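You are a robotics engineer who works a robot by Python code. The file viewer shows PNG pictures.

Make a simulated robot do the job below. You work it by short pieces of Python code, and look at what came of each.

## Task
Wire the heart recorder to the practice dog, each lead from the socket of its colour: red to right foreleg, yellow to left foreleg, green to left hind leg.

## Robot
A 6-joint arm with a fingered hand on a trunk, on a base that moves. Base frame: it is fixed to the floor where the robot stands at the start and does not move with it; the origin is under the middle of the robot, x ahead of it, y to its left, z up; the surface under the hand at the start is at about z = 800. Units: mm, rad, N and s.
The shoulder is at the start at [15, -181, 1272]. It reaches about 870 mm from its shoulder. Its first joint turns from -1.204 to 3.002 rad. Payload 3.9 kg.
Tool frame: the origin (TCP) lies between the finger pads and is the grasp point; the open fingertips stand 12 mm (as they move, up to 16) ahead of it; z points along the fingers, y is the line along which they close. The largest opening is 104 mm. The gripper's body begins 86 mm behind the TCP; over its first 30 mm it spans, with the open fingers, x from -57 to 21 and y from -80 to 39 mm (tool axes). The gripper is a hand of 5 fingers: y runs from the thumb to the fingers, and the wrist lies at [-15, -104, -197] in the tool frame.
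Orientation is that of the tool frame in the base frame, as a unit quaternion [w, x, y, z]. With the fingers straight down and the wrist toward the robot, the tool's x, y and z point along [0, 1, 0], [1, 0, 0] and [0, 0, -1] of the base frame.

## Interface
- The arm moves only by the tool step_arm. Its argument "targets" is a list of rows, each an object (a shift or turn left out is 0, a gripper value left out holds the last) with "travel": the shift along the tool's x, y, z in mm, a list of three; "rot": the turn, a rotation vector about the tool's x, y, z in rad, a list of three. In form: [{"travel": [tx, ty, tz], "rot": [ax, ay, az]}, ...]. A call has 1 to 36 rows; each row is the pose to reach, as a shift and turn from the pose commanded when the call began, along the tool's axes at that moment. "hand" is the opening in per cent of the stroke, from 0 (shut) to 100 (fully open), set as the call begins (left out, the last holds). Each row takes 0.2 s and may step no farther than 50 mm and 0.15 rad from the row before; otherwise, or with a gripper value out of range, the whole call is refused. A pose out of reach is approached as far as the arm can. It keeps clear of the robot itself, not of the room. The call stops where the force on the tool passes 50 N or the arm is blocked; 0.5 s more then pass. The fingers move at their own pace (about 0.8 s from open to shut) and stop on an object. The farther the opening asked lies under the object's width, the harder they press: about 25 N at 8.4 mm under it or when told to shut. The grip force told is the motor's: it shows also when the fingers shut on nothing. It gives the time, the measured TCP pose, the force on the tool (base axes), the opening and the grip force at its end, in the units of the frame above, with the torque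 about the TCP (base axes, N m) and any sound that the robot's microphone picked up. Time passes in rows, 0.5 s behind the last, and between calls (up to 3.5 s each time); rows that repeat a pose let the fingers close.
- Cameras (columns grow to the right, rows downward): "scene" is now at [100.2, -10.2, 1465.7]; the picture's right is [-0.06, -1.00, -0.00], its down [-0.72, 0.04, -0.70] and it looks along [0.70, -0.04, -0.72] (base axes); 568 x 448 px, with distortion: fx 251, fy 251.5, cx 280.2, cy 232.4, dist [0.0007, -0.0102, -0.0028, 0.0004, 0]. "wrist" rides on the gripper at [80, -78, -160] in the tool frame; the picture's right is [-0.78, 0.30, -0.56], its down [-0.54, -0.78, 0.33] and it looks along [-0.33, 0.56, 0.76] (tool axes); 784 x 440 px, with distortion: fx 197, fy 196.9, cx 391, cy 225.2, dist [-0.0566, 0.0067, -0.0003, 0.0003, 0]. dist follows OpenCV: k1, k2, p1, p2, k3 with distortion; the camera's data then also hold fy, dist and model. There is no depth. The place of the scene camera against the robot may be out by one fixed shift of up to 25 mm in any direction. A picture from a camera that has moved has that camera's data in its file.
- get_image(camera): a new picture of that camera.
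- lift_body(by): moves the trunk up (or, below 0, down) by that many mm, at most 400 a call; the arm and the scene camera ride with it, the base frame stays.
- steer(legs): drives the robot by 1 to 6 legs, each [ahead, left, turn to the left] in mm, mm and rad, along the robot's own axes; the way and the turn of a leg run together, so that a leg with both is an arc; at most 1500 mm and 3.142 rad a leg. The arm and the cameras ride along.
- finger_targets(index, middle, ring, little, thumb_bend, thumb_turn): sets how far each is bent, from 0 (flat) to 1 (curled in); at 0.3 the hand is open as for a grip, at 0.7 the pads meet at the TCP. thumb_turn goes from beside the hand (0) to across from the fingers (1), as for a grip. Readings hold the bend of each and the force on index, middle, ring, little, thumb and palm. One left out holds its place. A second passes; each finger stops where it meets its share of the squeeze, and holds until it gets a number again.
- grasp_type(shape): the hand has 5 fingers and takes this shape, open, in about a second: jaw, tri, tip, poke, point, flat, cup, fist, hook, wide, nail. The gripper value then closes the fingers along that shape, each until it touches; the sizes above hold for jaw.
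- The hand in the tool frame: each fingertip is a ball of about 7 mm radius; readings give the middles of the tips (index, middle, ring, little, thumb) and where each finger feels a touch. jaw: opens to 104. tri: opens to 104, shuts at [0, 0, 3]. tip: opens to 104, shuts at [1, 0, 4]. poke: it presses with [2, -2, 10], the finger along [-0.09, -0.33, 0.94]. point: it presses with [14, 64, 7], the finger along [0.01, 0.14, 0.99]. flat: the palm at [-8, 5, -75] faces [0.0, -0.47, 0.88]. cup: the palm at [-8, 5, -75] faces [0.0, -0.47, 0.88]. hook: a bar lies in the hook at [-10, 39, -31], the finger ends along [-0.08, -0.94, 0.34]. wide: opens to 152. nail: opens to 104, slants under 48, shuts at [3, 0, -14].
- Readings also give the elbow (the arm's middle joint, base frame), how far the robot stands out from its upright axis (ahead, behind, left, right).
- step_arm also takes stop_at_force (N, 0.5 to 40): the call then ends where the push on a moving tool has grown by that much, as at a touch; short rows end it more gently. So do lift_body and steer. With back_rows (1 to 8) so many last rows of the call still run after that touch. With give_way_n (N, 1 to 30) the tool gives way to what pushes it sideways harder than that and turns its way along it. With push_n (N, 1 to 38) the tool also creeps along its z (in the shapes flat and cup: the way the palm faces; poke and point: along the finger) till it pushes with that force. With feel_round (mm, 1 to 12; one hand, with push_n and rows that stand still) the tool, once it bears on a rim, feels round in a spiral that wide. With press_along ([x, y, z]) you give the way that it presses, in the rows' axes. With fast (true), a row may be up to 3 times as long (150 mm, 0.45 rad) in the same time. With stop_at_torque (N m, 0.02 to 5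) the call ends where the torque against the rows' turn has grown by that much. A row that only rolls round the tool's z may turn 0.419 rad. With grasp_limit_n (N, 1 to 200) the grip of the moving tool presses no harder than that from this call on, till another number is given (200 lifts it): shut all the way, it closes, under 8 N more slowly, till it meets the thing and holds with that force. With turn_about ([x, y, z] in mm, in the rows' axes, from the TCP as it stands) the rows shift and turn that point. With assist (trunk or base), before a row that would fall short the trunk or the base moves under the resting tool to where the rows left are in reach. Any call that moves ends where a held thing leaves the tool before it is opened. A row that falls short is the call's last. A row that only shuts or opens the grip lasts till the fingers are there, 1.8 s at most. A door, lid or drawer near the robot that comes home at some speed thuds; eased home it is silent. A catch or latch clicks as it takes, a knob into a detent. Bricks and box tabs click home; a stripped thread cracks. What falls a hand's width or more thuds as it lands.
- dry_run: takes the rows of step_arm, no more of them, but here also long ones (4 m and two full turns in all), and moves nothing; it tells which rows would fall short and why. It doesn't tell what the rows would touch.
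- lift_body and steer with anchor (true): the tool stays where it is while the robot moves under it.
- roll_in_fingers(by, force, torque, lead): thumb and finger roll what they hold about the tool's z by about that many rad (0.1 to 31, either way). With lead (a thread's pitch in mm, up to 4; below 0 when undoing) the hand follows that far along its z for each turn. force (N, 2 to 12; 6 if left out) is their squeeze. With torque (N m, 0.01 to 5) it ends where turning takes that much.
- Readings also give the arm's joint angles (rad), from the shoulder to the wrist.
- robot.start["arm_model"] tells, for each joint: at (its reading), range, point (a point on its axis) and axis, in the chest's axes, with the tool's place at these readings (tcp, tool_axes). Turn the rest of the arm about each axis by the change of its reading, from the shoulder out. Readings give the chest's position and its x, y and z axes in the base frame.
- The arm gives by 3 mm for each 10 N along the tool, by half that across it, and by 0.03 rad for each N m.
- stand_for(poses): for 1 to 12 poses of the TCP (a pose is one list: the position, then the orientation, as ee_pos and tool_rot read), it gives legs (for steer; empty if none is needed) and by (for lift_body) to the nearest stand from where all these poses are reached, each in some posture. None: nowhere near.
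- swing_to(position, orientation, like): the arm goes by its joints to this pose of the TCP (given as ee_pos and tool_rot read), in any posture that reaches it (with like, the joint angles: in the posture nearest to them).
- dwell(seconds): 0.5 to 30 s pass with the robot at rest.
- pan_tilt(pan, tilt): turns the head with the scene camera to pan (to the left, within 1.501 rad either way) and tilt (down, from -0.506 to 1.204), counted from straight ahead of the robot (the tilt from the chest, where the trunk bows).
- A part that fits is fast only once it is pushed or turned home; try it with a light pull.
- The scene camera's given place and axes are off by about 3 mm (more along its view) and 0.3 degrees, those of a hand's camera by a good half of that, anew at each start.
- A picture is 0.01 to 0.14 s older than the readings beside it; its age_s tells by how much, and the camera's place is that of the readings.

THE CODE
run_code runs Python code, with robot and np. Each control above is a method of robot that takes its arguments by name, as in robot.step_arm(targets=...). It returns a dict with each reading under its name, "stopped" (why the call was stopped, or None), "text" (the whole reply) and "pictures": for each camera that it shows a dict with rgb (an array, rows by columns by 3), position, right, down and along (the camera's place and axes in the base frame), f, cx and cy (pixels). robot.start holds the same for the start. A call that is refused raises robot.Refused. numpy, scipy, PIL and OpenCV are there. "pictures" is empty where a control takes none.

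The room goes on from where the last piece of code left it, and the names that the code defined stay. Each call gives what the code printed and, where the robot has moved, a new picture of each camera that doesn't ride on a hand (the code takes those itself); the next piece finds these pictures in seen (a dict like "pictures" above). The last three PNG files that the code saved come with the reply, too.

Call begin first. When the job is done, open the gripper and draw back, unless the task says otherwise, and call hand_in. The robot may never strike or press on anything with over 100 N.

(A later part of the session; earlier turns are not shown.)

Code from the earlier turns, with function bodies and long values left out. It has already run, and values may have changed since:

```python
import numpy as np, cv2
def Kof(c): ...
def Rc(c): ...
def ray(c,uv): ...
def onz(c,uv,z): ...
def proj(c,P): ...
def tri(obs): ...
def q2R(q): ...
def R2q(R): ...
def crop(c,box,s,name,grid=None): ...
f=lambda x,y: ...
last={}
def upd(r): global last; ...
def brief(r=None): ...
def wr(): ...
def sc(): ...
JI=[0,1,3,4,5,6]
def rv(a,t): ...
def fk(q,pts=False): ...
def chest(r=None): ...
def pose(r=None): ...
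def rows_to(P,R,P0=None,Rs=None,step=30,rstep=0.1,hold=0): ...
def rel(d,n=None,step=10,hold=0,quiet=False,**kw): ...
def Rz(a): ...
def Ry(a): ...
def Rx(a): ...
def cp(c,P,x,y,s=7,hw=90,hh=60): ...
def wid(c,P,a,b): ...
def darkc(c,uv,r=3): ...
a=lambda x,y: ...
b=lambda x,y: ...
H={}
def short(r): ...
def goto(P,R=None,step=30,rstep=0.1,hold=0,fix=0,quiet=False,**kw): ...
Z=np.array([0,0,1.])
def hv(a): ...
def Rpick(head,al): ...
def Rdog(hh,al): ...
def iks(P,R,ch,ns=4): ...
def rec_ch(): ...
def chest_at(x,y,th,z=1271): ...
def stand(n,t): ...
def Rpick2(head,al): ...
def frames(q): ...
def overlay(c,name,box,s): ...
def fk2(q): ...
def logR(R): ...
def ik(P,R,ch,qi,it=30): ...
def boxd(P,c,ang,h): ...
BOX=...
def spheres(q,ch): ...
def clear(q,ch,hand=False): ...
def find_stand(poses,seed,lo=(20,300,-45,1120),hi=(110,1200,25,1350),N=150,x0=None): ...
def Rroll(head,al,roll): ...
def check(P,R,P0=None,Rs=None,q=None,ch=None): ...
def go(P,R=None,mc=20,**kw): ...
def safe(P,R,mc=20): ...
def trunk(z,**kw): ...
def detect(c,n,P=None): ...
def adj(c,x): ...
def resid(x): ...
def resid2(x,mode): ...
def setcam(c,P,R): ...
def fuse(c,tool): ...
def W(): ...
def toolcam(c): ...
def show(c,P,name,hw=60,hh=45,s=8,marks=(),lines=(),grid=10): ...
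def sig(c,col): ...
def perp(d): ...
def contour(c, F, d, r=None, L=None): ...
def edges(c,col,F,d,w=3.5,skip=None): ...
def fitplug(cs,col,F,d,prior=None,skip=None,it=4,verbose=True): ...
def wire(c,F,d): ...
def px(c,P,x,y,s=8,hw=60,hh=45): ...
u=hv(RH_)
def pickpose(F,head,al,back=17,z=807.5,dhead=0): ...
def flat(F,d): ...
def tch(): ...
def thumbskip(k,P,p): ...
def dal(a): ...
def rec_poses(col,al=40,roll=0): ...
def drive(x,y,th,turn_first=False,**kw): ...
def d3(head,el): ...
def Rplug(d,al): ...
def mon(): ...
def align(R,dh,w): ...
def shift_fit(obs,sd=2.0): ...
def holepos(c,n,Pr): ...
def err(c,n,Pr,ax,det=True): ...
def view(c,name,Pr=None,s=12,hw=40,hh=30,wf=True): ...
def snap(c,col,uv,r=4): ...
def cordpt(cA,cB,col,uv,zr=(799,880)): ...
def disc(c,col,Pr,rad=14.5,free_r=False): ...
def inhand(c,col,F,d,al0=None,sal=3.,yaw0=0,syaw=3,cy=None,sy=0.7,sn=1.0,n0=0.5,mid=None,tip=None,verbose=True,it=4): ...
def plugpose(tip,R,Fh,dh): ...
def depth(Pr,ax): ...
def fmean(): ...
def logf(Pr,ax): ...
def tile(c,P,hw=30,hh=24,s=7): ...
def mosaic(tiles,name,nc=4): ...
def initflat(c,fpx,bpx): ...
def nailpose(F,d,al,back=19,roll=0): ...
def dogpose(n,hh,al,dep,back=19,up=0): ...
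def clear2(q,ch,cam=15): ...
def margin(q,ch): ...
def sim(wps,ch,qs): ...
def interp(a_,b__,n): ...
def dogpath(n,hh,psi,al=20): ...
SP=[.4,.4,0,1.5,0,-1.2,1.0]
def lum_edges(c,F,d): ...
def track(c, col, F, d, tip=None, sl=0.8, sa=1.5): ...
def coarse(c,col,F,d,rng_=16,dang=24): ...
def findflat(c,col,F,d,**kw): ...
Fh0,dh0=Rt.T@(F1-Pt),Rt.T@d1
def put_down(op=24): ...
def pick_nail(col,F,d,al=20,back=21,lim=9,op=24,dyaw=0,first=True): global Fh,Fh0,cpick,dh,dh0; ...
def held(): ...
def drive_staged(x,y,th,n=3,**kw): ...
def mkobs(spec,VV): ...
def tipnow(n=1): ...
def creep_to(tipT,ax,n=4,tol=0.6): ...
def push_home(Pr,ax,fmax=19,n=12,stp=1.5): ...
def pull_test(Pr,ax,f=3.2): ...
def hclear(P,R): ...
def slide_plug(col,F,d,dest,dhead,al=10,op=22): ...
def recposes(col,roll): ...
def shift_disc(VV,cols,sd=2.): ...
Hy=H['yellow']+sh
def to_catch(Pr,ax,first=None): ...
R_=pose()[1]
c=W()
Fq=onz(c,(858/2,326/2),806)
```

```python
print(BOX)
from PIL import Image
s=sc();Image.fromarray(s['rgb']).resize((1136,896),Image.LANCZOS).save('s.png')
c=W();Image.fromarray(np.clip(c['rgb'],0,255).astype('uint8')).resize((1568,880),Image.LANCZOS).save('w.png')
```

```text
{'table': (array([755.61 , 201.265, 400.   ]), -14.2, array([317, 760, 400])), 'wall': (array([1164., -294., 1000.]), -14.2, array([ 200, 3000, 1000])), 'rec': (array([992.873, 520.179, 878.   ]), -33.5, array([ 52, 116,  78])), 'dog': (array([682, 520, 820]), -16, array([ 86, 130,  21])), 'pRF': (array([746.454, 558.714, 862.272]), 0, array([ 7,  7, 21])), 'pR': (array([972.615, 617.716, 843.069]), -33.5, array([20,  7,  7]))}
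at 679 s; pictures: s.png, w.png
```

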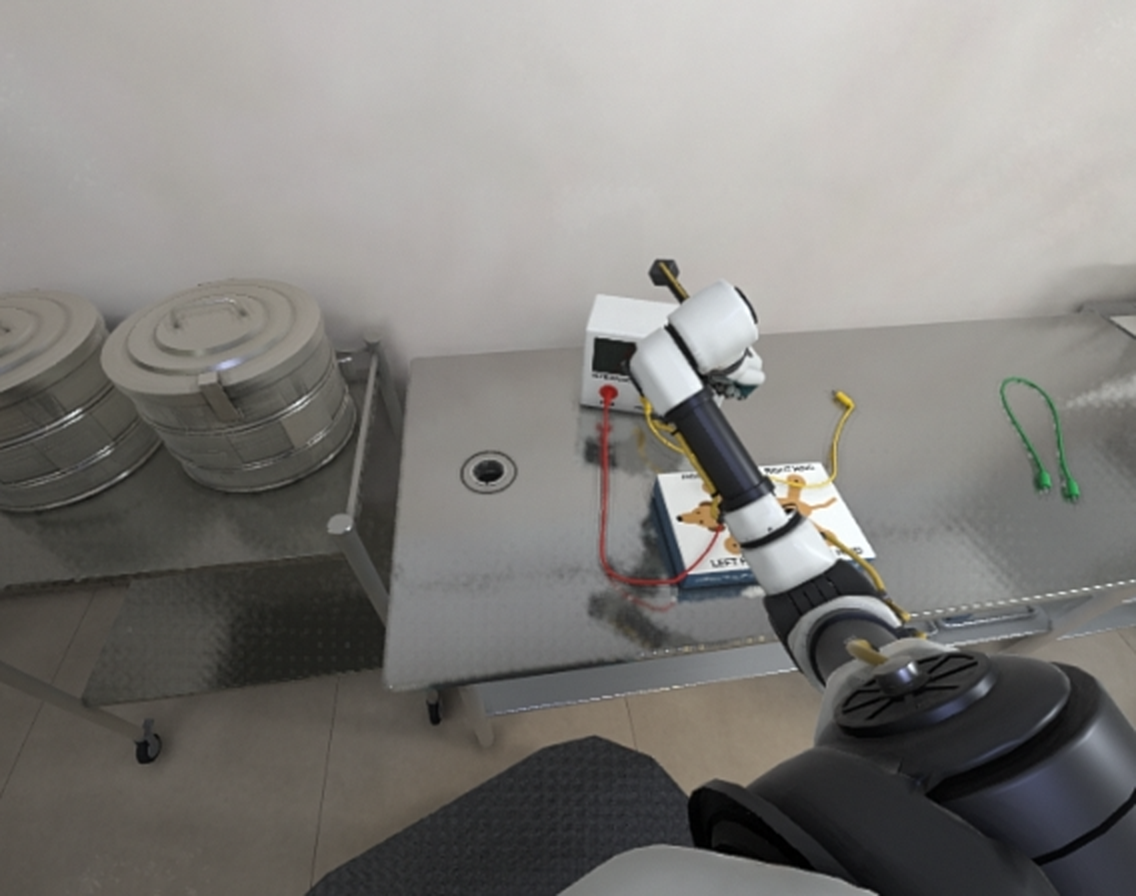

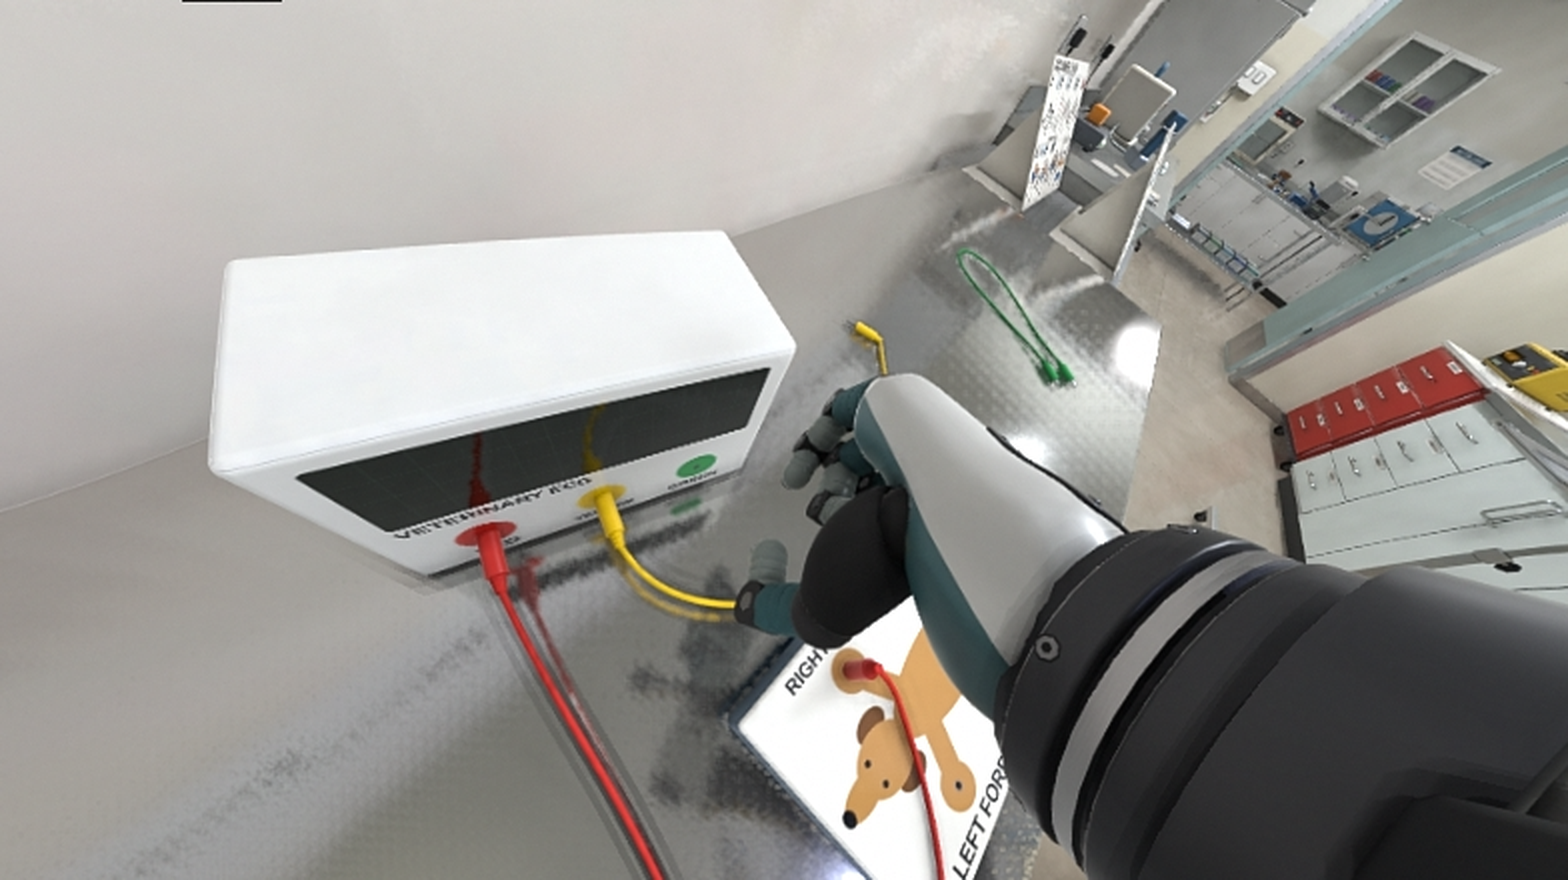

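```python
BOX['pY']=(H['yellow']-20*u,-33.5,np.array([20,7,7]))
drive(*stand(65,650),6.5)
print(pose()[0])
ok,t=safe([800,130,880],Rpick(30,15));print(ok,t)
if ok:
    go([800,130,880],Rpick(30,15))
c=W();Image.fromarray(np.clip(c['rgb'],0,255).astype('uint8')).resize((1568,880),Image.LANCZOS).save('w.png')
```

```text
t 682.5 stop: None pos [752.9, 184.0, 941.3] x [0.937 0.162 0.309] z [ 0.305  0.05  -0.951] F [-0.5, -0.2, 0.3] T [-0.01, 0.01, -0.01] open 27.5 gf 0.0 ff [0.0, 0.1, 0.0, 0.1, 0.0, 0.0] q [0.374, 0.614, 0.0, 1.827, -0.017, -1.794, 1.515]
base [217.8, 624.5, 0.109] n 58 [490.0, 295.0, 284.0, 561.0]
[752.9 184.  941.3]
True every row is in reach
fingertips at the last pose, as now bent (base frame): [[809.0, 110.0, 893.0], [781.0, 123.0, 922.0], [764.0, 116.0, 926.0], [752.0, 111.0, 929.0], [788.0, 148.0, 894.0]] | (116, 'table', 2)
t 683.8 stop: None pos [799.4, 129.1, 877.9] x [0.837 0.484 0.257] z [ 0.222  0.129 -0.966] F [-0.1, -0.2, 0.7] T [-0.02, -0.01, 0.02] open 27.5 gf 0.1 ff [0.1, 0.0, 0.1, 0.1, 0.0, 0.0] q [0.375, 0.716, 0.0, 1.511, 0.222, -1.344, 1.189]
    ["joints allow a turn about the tool's z of: [1.396, -1.92]"]
at 684 s; pictures: scene, w.png
```

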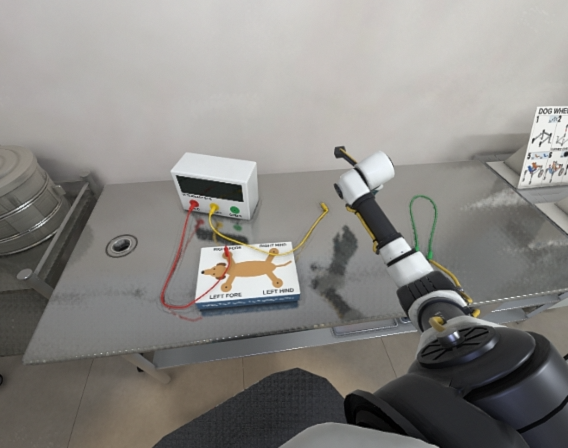

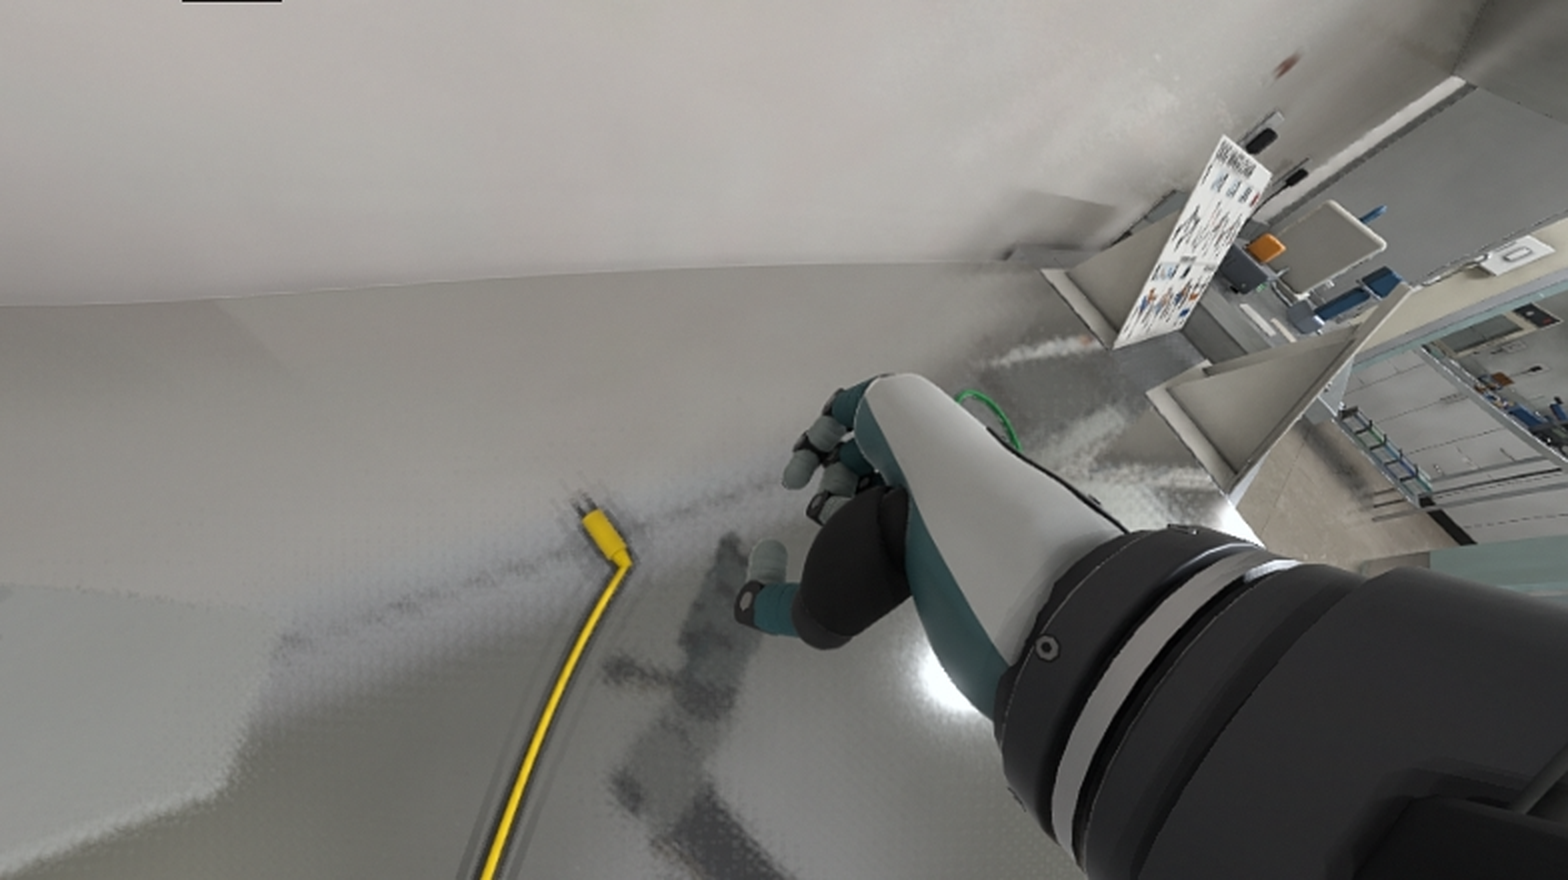

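```python
F,d=initflat(c,(294.5,256.5),(307.5,276.5));F,d=findflat(c,'yellow',F,d);print(F,np.degrees(np.arctan2(d[1],d[0])))
show(c,F-14*d,'v0.png',hw=40,hh=30,s=10,lines=wire(c,F,d))
res={}
for hh in (120,135,150,165):
    print('h',hh,hclear(*dogpose('LF',hh,20,14,back=21)))
    res[hh]=find_stand(dogpath('LF',hh,80),SP,lo=(10,700,-45,1150),hi=(90,1150,25,1340),N=120,x0=(59,1090,-17,1197))
```

```text
len 29.1
fit F [870.907 184.804 805.984] d [0.999 0.032 0.   ] head 1.8 elev 0.0 n [25] rms 0.12 bias -0.20
[870.907 184.804 805.984] 1.8157117748793363
h 120 {'table': (55, 1), 'rec': (240, 0), 'dog': (11, 10), 'pRF': (59, 0), 'pR': (264, 2), 'pY': (232, 2)}
margin 0.60 n,t,th,z [  90. 1027.   -2. 1340.] xy [339. 974.]
      [-0.6   1.11  1.92  0.86 -0.43  0.65] (107, 'dog', 13)
      [-0.6   1.02  1.97  0.53 -0.52  0.7 ] (113, 'dog', 13)
      [-0.59  0.9   2.02  0.3  -0.62  0.61] (117, 'dog', 13)
      [-0.57  0.76  2.05  0.09 -0.69  0.45] (116, 'dog', 13)
      [-0.55  0.61  2.05 -0.11 -0.7   0.28] (112, 'dog', 13)
      [-0.56  0.49  2.02 -0.33 -0.64  0.15] (106, 'dog', 13)
      [-0.57  0.41  1.95 -0.61 -0.53  0.14] (98, 'dog', 13)
      [-0.59  0.4   1.85 -1.02 -0.43  0.36] (89, 'dog', 13)
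      [-0.61  0.44  1.76 -1.47 -0.43  0.67] (69, 'table', 14)
      [-0.57  0.43  1.65 -1.66 -0.41  0.86] (47, 'table', 14)
h 135 {'table': (55, 1), 'rec': (242, 0), 'dog': (11, 10), 'pRF': (60, 0), 'pR': (272, 0), 'pY': (233, 0)}
margin 1.06 n,t,th,z [  89. 1150.  -34. 1295.] xy [ 368. 1094.]
      [ 0.53  0.36  1.34  0.9  -1.41 -0.35] (107, 'dog', 13)
      [ 0.44  0.35  1.48  0.83 -1.35 -0.48] (112, 'dog', 13)
      [ 0.35  0.34  1.6   0.78 -1.27 -0.62] (114, 'dog', 13)
      [ 0.27  0.33  1.7   0.73 -1.18 -0.79] (113, 'dog', 13)
      [ 0.19  0.32  1.77  0.71 -1.07 -0.97] (109, 'dog', 13)
      [ 0.11  0.31  1.82  0.72 -0.95 -1.18] (104, 'dog', 13)
      [ 0.04  0.32  1.85  0.77 -0.82 -1.42] (97, 'dog', 13)
      [-0.01  0.34  1.86  0.88 -0.7  -1.71] (90, 'dog', 13)
      [-0.05  0.38  1.85  1.08 -0.6  -2.06] (76, 'table', 14)
      [-0.05  0.36  1.76  1.17 -0.57 -2.2 ] (56, 'table', 14)
h 150 {'table': (55, 1), 'rec': (246, 10), 'dog': (11, 10), 'pRF': (64, 0), 'pR': (272, 0), 'pY': (234, 0)}
margin 1.40 n,t,th,z [  32. 1150.  -29. 1272.] xy [ 312. 1108.]
      [ 0.62  0.41  1.23  0.9  -1.38 -0.32] (107, 'dog', 13)
      [ 0.53  0.41  1.38  0.89 -1.31 -0.46] (111, 'dog', 13)
      [ 0.44  0.42  1.5   0.88 -1.23 -0.63] (112, 'dog', 13)
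      [ 0.36  0.43  1.6   0.89 -1.13 -0.82] (110, 'dog', 13)
      [ 0.28  0.45  1.67  0.93 -1.03 -1.03] (106, 'dog', 13)
      [ 0.21  0.47  1.72  1.   -0.92 -1.28] (101, 'dog', 13)
      [ 0.15  0.5   1.74  1.12 -0.83 -1.57] (95, 'dog', 13)
      [ 0.11  0.54  1.73  1.29 -0.76 -1.91] (88, 'dog', 13)
      [ 0.09  0.58  1.7   1.51 -0.73 -2.3 ] (75, 'table', 14)
      [ 0.1   0.55  1.61  1.56 -0.74 -2.42] (54, 'table', 14)
h 165 {'table': (55, 1), 'rec': (243, 10), 'dog': (11, 10), 'pRF': (68, 0), 'pR': (274, 0), 'pY': (238, 0)}
margin 1.30 n,t,th,z [  88. 1119.  -33. 1262.] xy [ 359. 1064.]
      [ 0.46  0.38  1.56  0.89 -1.47 -0.19] (107, 'dog', 13)
      [ 0.38  0.39  1.66  0.91 -1.38 -0.39] (109, 'dog', 13)
      [ 0.31  0.42  1.75  0.95 -1.28 -0.61] (109, 'dog', 13)
      [ 0.24  0.45  1.81  1.02 -1.18 -0.85] (106, 'dog', 13)
      [ 0.17  0.49  1.85  1.12 -1.07 -1.12] (102, 'dog', 13)
      [ 0.12  0.54  1.86  1.25 -0.99 -1.42] (96, 'dog', 13)
      [ 0.08  0.58  1.85  1.42 -0.94 -1.77] (91, 'dog', 13)
      [ 0.07  0.62  1.8   1.6  -0.93 -2.13] (85, 'dog', 13)
      [ 0.08  0.64  1.74  1.76 -0.99 -2.49] (66, 'table', 14)
      [ 0.09  0.59  1.65  1.76 -1.01 -2.59] (43, 'table', 14)
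at 684 s; pictures: v0.png
```

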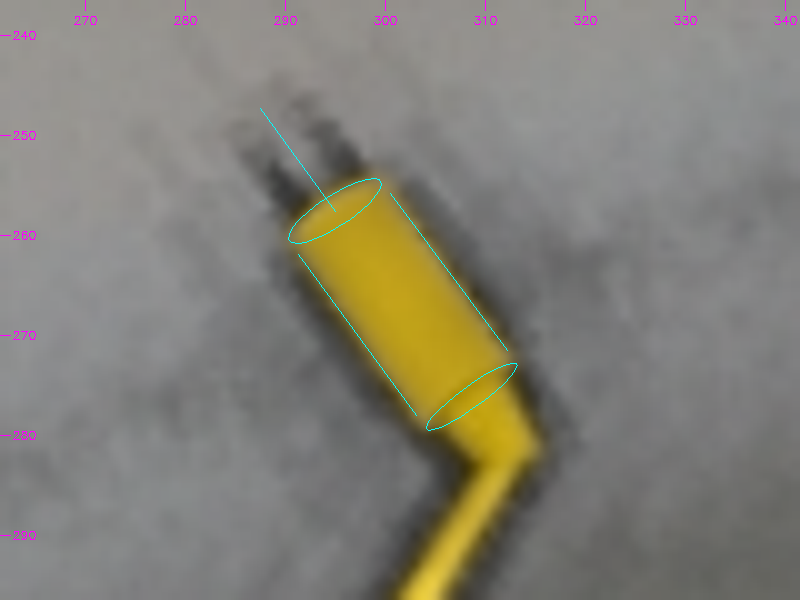

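```python
Pp,Rp=nailpose(F,d,20,21);print(Pp,safe(Pp+[0,0,40],Rp),check(Pp,Rp))
c=pick_nail('yellow',F,d,dyaw=3,back=21,op=24)
```

```text
[852.492 183.42  792.891] (True, "every row is in reach\nfingertips at the last pose, as now bent (base frame): [[851.0, 162.0, 848.0], [830.0, 187.0, 875.0], [811.0, 189.0, 877.0], [798.0, 191.0, 880.0], [850.0, 205.0, 849.0]] | (92, 'table', 13)") ((52, 'table', 13), np.float64(0.00010433295902277267), array([ 0.629,  0.326,  0.   ,  0.985, -0.377, -1.242,  1.696]), np.float64(0.11977331455929248))
fit F [870.567 184.858 805.98 ] d [ 1.     0.006 -0.   ] head 0.4 elev -0.0 n [15] rms 0.08 bias -0.27
fit F [870.452 183.59  805.976] d [ 0.999 -0.046  0.   ] head -2.6 elev 0.0 n [16] rms 0.21 bias -0.30
fit F [871.197 183.836 805.978] d [ 0.999 -0.046  0.   ] head -2.6 elev 0.0 n [17] rms 0.23 bias -0.23
t 695.8 open 6.6 gf 5.0 ff 5.8 6.4 I [3.5, 8.6, -13.5] [3.2, 5.3, -12.5] T [3.3, -13.4, -14.8] [2.1, -7.7, -12.6] 
t 696.7 open 6.1 gf 8.5 ff 9.6 9.7 I [4.1, 7.8, -13.3] [3.2, 3.0, -12.4] T [3.3, -13.4, -14.8] [2.2, -7.6, -13.0] 
tip centres above plug axis 2.3
fit F [870.892 184.574 805.974] d [1.    0.022 0.001] head 1.2 elev 0.0 n [13] rms 0.09 bias -0.36
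in hand [21.642 -2.421 -5.069] alpha 20.0 yaw -1.0
t 697.7 open 6.1 gf 3.9 ff 4.9 4.8 I [3.6, 9.1, -12.3] [3.5, 3.9, -13.3] T [3.3, -14.7, -15.2] [2.7, -8.8, -13.5] 
track F [21.753 -3.079 -4.637] alpha 20.2 yaw -1.5 tip moved [ 0.1 -0.8  0.5] pts 17
at 698 s; pictures: scene, v0.png
```

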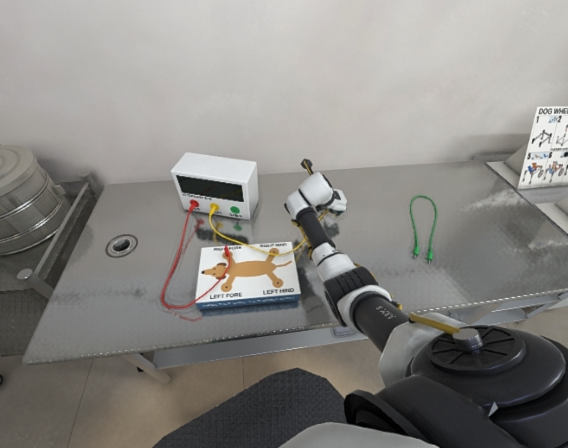

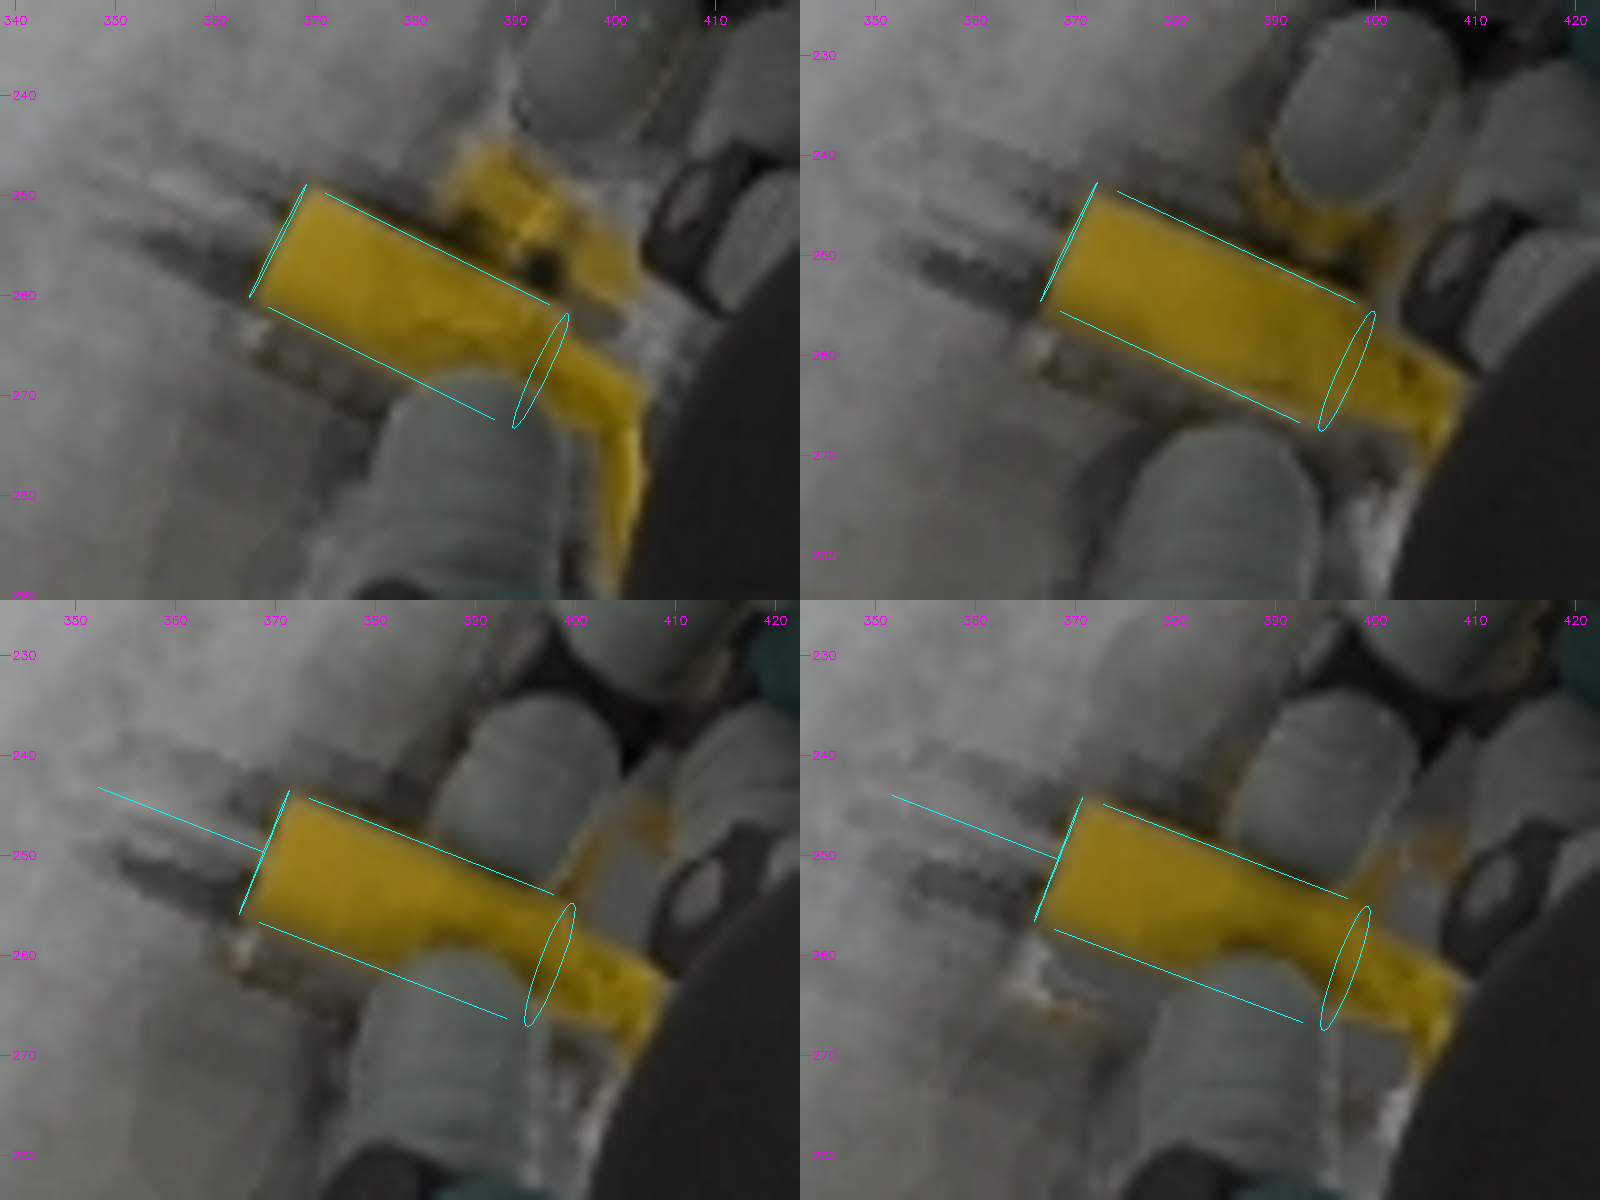

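```python
def NT(n,t,z): return np.r_[stand(n,t),z]
rel([0,0,40],step=8,quiet=True);mon()
go(NT(700,420,875),Rpick(30,20),step=10,rstep=0.06,quiet=True);mon();held()
bLF=find_stand(dogpath('LF',148,80),SP,lo=(40,900,-27,1200),hi=(62,1130,25,1320),N=120,x0=(50,1130,-25,1270))
for hd in (40,60,80):
  for z in (1209,1270):
    ch=chest_at(*stand(58,659),6.2,z);q,e=ik(NT(550,440,895),Rpick(hd,20),ch,np.array(last['joint angles']));print(hd,z,q.round(2),round(e,4),round(margin(q,ch),2))
```

```text
t 700.0 open 6.1 gf 4.0 ff 4.7 4.6 I [3.6, 9.1, -12.3] [2.9, 3.9, -12.8] T [3.3, -14.7, -15.2] [3.0, -8.5, -12.9] 
t 702.4 open 5.3 gf 3.9 ff 3.7 3.5 I [2.8, 8.9, -13.7] [2.8, 3.8, -11.6] T [3.3, -14.7, -15.2] [2.0, -8.2, -12.9] 
margin 1.24 n,t,th,z [  41. 1112.  -27. 1280.] xy [ 312. 1068.]
      [ 0.48  0.41  1.42  0.88 -1.37 -0.2 ] (107, 'dog', 13)
      [ 0.41  0.4   1.55  0.84 -1.3  -0.36] (111, 'dog', 13)
      [ 0.33  0.4   1.65  0.81 -1.22 -0.53] (112, 'dog', 13)
      [ 0.25  0.4   1.73  0.79 -1.12 -0.72] (110, 'dog', 13)
      [ 0.17  0.4   1.8   0.8  -1.01 -0.93] (106, 'dog', 13)
      [ 0.1   0.42  1.84  0.85 -0.9  -1.17] (101, 'dog', 13)
      [ 0.04  0.44  1.86  0.95 -0.79 -1.45] (95, 'dog', 13)
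      [-0.    0.48  1.86  1.1  -0.7  -1.78] (89, 'dog', 13)
      [-0.03  0.53  1.83  1.32 -0.64 -2.16] (76, 'table', 14)
      [-0.02  0.49  1.75  1.4  -0.64 -2.3 ] (55, 'table', 14)
40 1209 [-0.46  1.17  0.    2.38  0.22 -1.31  1.96] 0.0057 -0.42
40 1270 [-0.3   0.63  0.    2.2   0.04 -1.32  1.48] 0.0002 0.17
60 1209 [-0.43  1.13  0.    2.35  0.42 -1.04  1.53] 0.2984 -0.34
60 1270 [-0.53  1.07  0.    2.17  0.26 -0.89  1.56] 0.0002 0.25
80 1209 [-0.2   1.06  0.    2.25  0.93 -1.08  0.88] 0.5022 -0.0
80 1270 [-0.66  1.34  0.    2.08  0.46 -0.48  1.38] 0.0623 0.57
at 702 s; pictures: scene
```

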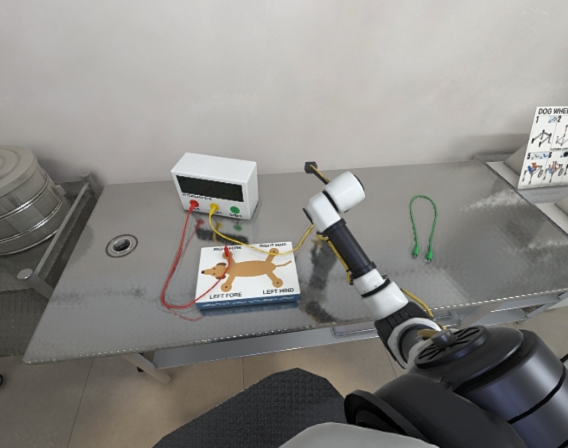

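```python
c=W();Fh,dh=track(c,'yellow',Fh0,dh0);tc=toolcam(c);show(tc,Fh0-14*dh0,'v0.png',hw=50,hh=36,s=10,lines=wire(tc,Fh,dh))
def sim(seq,q=None,k=5):
    # seq: list of (n,t,th,z,P,R)
    q=np.array(last['joint angles']) if q is None else q
    for a,b in zip(seq[:-1],seq[1:]):
        m=9;emax=0
        for i,(P,R) in enumerate(interp((a[4],a[5]),(b[4],b[5]),k)):
            x=np.array(a[:4],float)+(np.array(b[:4],float)-a[:4])*i/k
            ch=chest_at(*stand(*x[:2]),*x[2:]);q,e=ik(P,R,ch,q);emax=max(emax,e);m=min(m,margin(q,ch))
        print(b[:4],np.round(b[4]),'m %.2f e %.4f'%(m,emax),q[JI].round(2),clear(q,ch))
    return q
P0,R0=pose()
A1=NT(620,450,890);A2=NT(550,560,900);A3=H['LF']+[25,-25,55]
seq=[(58,659,6,1209,P0,R0),(58,659,6,1280,P0,R0),(45,830,-8,1280,P0,R0),(45,830,-8,1280,A1,Rpick(45,20)),(45,950,-17,1280,A1,Rpick(45,20)),(45,950,-17,1280,A2,Rpick(60,20)),(45,1110,-26,1280,A2,Rpick(60,20)),(45,1110,-26,1280,A3,Rpick(80,20))]
sim(seq);
```

```text
track F [21.634 -3.317 -4.557] alpha 20.3 yaw -1.8 tip moved [-0.  -1.1  0.6] pts 17
(58, 659, 6, 1280) [780. 236. 876.] m 1.75 e 0.0001 [ 0.27  0.59  1.54  0.53 -1.13  0.09] (146, 'table', 13)
(45, 830, -8, 1280) [780. 236. 876.] m 1.31 e 0.0010 [ 0.77  0.51  0.84  0.69 -1.07 -0.54] (146, 'table', 13)
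(45, 830, -8, 1280) [712. 285. 890.] m 1.31 e 0.0010 [ 0.42  0.66  1.38  0.96 -1.24 -0.54] (161, 'table', 13)
(45, 950, -17, 1280) [712. 285. 890.] m -0.36 e 0.0081 [ 1.1   0.53  0.34  0.86 -1.19 -1.2 ] (161, 'dog', 13)
(45, 950, -17, 1280) [671. 408. 900.] m -1.38 e 3.3203 [ 2.6   1.23  0.03 -0.13 -1.56 -1.52] (551, 'table', 13)
(45, 1110, -26, 1280) [671. 408. 900.] m -1.38 e 3.3041 [ 1.01  0.49  0.61  0.9  -1.53 -1.41] (137, 'dog', 13)
(45, 1110, -26, 1280) [676. 561. 898.] m 0.43 e 0.1944 [ 0.72  0.37  1.16  0.97 -1.76 -1.31] (112, 'pRF', 13)
at 702 s; pictures: v0.png
```

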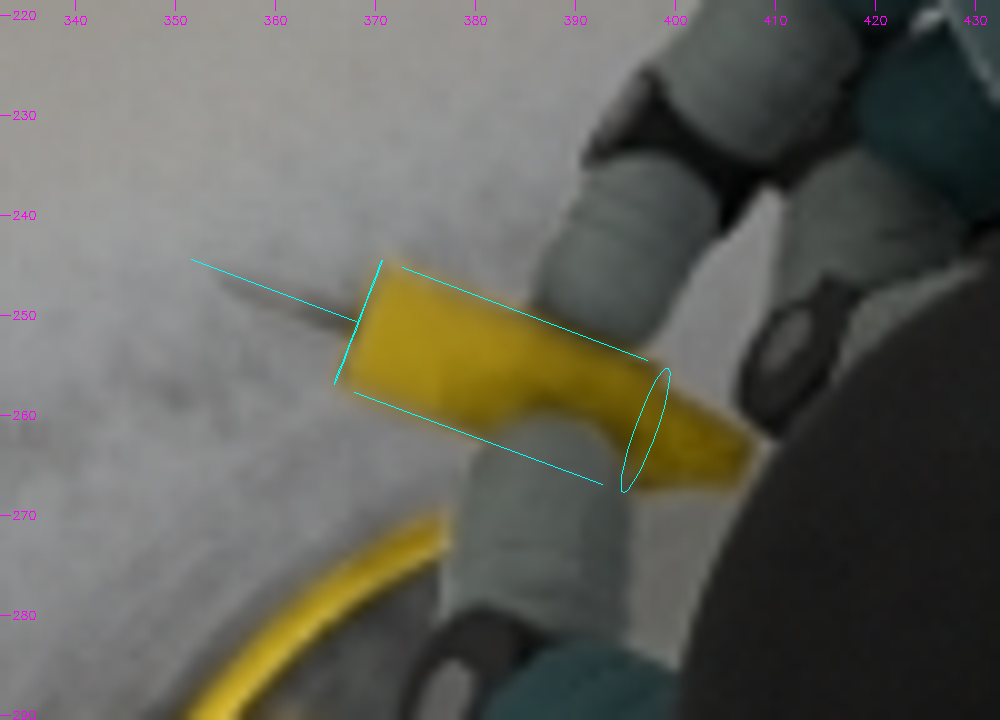

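```python
A1=NT(600,460,895);A2=NT(550,570,900);A3=H['LF']+[25,-25,55]
seq=[(58,659,6,1209,P0,R0),(58,659,6,1280,P0,R0),(45,810,-7,1280,P0,R0),(45,810,-7,1280,A1,Rpick(45,20)),(45,810,-7,1280,A2,Rpick(55,20)),(45,960,-17,1280,A2,Rpick(55,20)),(45,960,-17,1280,A3,Rpick(70,20)),(45,1110,-26,1280,A3,Rpick(70,20)),(45,1110,-26,1280,A3,Rpick(80,20))]
q=sim(seq)
Pd,Rd=dogpose('LF',148,20,8,back=21)
sim([seq[-1],(45,1110,-26,1280,Pd+30*Z,Rd),(45,1110,-26,1280,Pd,Rd)],q,k=10);
```

```text
(58, 659, 6, 1280) [780. 236. 876.] m 1.75 e 0.0001 [ 0.27  0.59  1.54  0.53 -1.13  0.09] (146, 'table', 13)
(45, 810, -7, 1280) [780. 236. 876.] m 1.68 e 0.0004 [ 0.7   0.51  0.95  0.67 -1.09 -0.46] (146, 'table', 13)
(45, 810, -7, 1280) [695. 299. 895.] m 1.68 e 0.0004 [ 0.29  0.7   1.58  0.95 -1.22 -0.39] (160, 'dog', 13)
(45, 810, -7, 1280) [673. 418. 900.] m 1.17 e 0.0000 [ 0.17  0.54  1.9   0.82 -1.37 -0.35] (130, 'dog', 13)
(45, 960, -17, 1280) [673. 418. 900.] m 1.17 e 0.0001 [ 0.44  0.58  1.48  1.02 -1.43 -0.74] (130, 'dog', 13)
(45, 960, -17, 1280) [676. 561. 898.] m 1.09 e 0.0001 [ 0.34  0.32  1.78  0.87 -1.64 -0.76] (115, 'pRF', 13)
(45, 1110, -26, 1280) [676. 561. 898.] m 1.09 e 0.0001 [ 0.64  0.39  1.28  0.97 -1.67 -1.12] (115, 'pRF', 13)
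(45, 1110, -26, 1280) [676. 561. 898.] m 0.89 e 0.0009 [ 0.72  0.37  1.16  0.98 -1.76 -1.31] (112, 'pRF', 13)
(45, 1110, -26, 1280) [663. 581. 898.] m 0.74 e 0.0009 [-0.06  0.26  1.93  0.47 -0.85 -2.74] (76, 'table', 14)
(45, 1110, -26, 1280) [663. 581. 868.] m 0.66 e 0.0003 [-0.07  0.24  1.85  0.49 -0.77 -2.8 ] (51, 'dog', 13)
at 702 s; pictures: none, as the robot has not moved
```

```python
R0=np.array(robot.start['arm_model']['tool_axes']).T
U_,_,V_=np.linalg.svd(R0);R0=U_@V_
Pn,Rn=pose();q,e=ik(Pn,Rn,chest(),np.array(last['joint angles']));print(q.round(3),e,last['joint angles'])
import types
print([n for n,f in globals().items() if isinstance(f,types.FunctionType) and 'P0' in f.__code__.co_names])
seq=[(58,659,6,1209,Pn,Rn),(58,659,6,1280,Pn,Rn),(45,810,-7,1280,Pn,Rn),(45,810,-7,1280,A1,Rpick(45,20)),(45,810,-7,1280,A2,Rpick(55,20)),(45,960,-17,1280,A2,Rpick(55,20)),(45,960,-17,1280,A3,Rpick(70,20)),(45,1110,-26,1280,A3,Rpick(70,20)),(45,1110,-26,1280,A3,Rpick(80,20))]
q=sim(seq)
sim([seq[-1],(45,1110,-26,1280,Pd+30*Z,Rd),(45,1110,-26,1280,Pd,Rd)],q,k=10);
```

```text
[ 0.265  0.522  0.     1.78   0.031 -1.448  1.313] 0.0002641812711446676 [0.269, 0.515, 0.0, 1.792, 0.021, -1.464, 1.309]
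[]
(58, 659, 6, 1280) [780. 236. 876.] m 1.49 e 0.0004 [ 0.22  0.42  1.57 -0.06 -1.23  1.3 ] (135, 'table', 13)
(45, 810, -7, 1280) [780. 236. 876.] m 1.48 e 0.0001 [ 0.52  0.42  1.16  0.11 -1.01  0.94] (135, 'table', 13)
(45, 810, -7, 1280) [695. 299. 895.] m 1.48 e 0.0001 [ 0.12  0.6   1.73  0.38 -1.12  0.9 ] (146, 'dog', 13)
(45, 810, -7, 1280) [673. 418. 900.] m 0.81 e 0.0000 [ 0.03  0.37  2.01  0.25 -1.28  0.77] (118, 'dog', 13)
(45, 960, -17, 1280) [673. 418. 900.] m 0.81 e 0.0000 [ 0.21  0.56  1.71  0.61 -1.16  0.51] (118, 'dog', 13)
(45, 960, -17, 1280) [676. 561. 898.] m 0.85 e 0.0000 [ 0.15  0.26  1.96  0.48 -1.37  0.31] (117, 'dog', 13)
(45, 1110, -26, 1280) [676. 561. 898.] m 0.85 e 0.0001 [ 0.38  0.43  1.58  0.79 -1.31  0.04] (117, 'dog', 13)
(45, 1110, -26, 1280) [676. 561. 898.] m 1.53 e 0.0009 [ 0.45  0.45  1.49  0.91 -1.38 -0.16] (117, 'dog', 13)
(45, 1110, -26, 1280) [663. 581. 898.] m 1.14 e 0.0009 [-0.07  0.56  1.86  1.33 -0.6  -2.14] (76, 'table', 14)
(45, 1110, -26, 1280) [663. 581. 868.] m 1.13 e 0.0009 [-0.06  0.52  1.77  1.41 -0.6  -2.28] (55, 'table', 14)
at 702 s; pictures: none, as the robot has not moved
```

```python
trunk(1280,anchor=True);mon();held()
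drive_staged(*stand(47,810),-7,n=2,anchor=True);mon();held()
go(A1,Rpick(45,20),step=10,rstep=0.06,quiet=True);mon();held()
go(A2,Rpick(55,20),step=10,rstep=0.06,quiet=True);mon();held()
c=W();Image.fromarray(c['rgb']).resize((1568,880),Image.LANCZOS).save('w.png')
```

```text
chest [195.3, 618.5, 1279.6] [780.1, 236.4, 874.3] None False
t 704.2 open 5.3 gf 4.4 ff 3.6 3.5 I [2.8, 8.9, -13.7] [2.9, 3.8, -12.1] T [3.3, -14.7, -15.2] [2.4, -8.4, -13.3] 
base [246.5, 772.4, -0.123] n 50 [777.7, 236.2, 874.6] None False None
t 710.4 open 5.2 gf 3.9 ff 3.8 3.7 I [3.2, 9.1, -12.9] [3.1, 4.1, -11.8] T [3.3, -14.7, -15.2] [2.5, -7.5, -13.0] 
t 713.2 open 5.2 gf 3.9 ff 3.7 3.6 I [3.2, 9.1, -12.9] [2.8, 3.8, -12.0] T [3.3, -14.7, -15.2] [1.6, -8.0, -12.4] 
t 716.7 open 5.2 gf 4.4 ff 3.7 3.7 I [3.2, 9.1, -12.9] [3.1, 4.3, -11.7] T [3.3, -14.7, -15.2] [1.9, -8.0, -12.9]
at 717 s; pictures: scene, w.png
```

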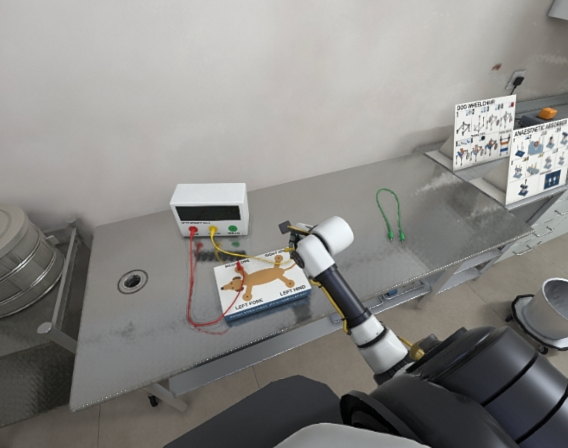

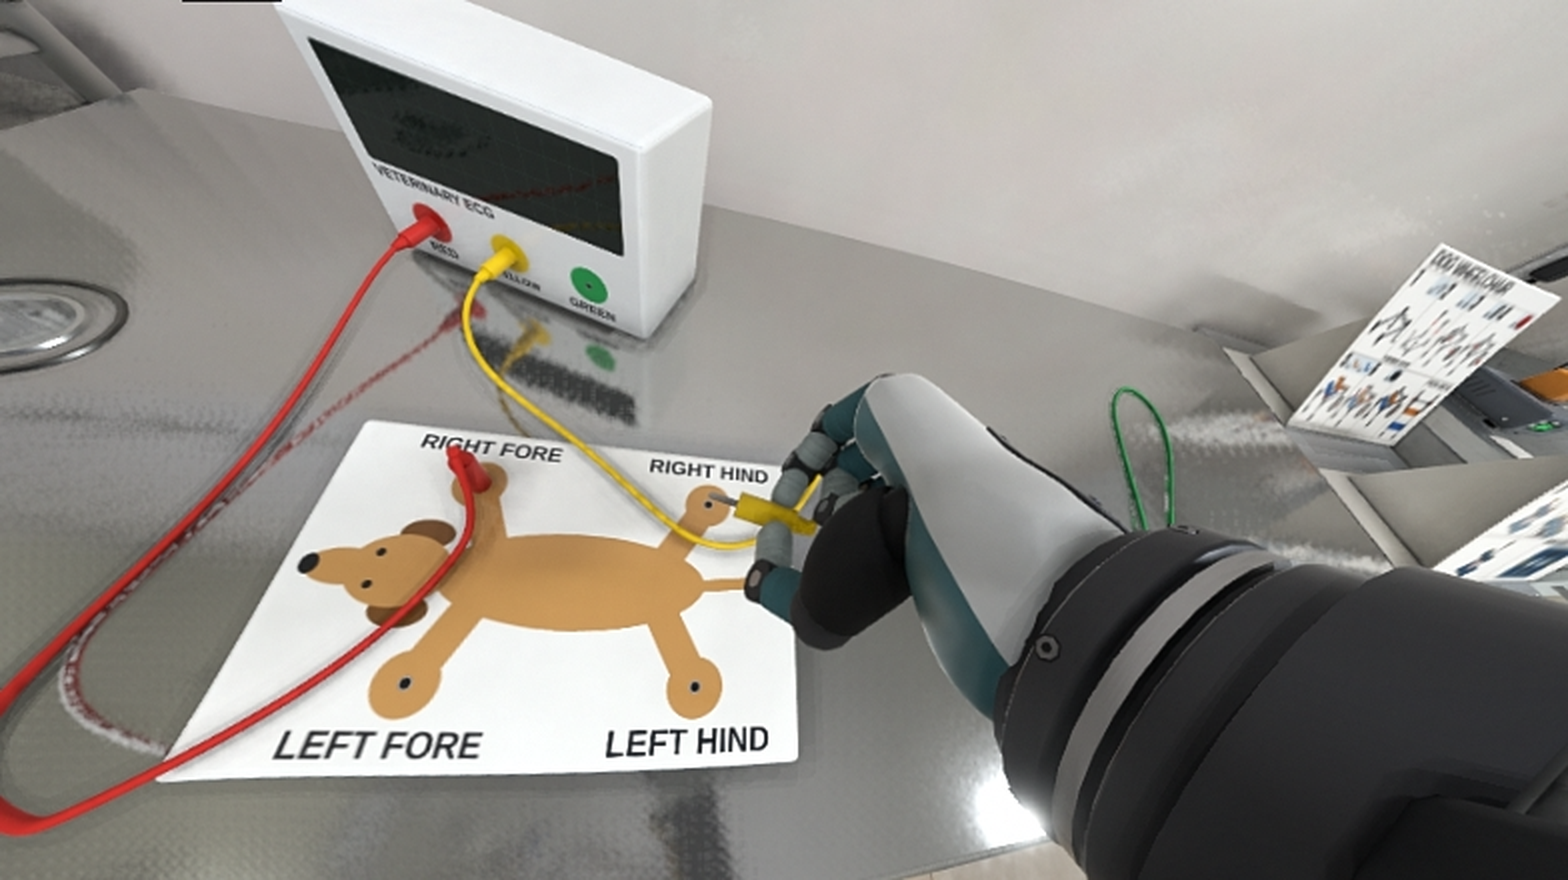

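```python
cA=c
drive_staged(*stand(46,960),-17,n=2,anchor=True);mon();held()
go(A3,Rpick(70,20),step=10,rstep=0.06,quiet=True);mon();held()
cB=W()
drive_staged(*stand(44,1110),-26,n=2,anchor=True);mon();held()
go(A3,Rpick(80,20),step=10,rstep=0.06,quiet=True,hold=2);mon();held()
c=W();Image.fromarray(c['rgb']).resize((1568,880),Image.LANCZOS).save('w.png')
Fh,dh=track(c,'yellow',Fh0,dh0);tc=toolcam(c);show(tc,Fh0-14*dh0,'v0.png',hw=50,hh=36,s=10,lines=wire(tc,Fh,dh));
```

```text
base [277.6, 922.1, -0.299] n 43 [675.7, 417.1, 898.8] None False None
t 722.7 open 5.2 gf 3.7 ff 3.5 3.6 I [3.2, 9.1, -12.9] [2.6, 3.5, -12.3] T [3.3, -14.7, -15.2] [2.8, -7.6, -12.7] 
t 726.0 open 5.2 gf 3.6 ff 3.5 3.5 I [3.2, 9.1, -12.9] [3.3, 4.1, -12.0] T [3.3, -14.7, -15.2] [2.6, -8.6, -13.4] 
base [315.0, 1061.4, -0.45] n 46 [675.8, 561.0, 897.2] None False None
t 731.6 open 5.1 gf 4.3 ff 3.3 3.3 I [3.2, 9.1, -12.9] [2.8, 3.6, -11.8] T [3.3, -14.7, -15.2] [2.8, -8.4, -12.8] 
t 732.7 open 5.1 gf 4.1 ff 3.4 3.3 I [3.2, 9.1, -12.9] [2.6, 3.8, -12.2] T [3.3, -14.7, -15.2] [2.0, -8.8, -13.3] 
track F [21.204 -4.935 -3.993] alpha 21.0 yaw -3.3 tip moved [-0.5 -3.1  1.3] pts 8
at 733 s; pictures: scene, w.png, v0.png
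```

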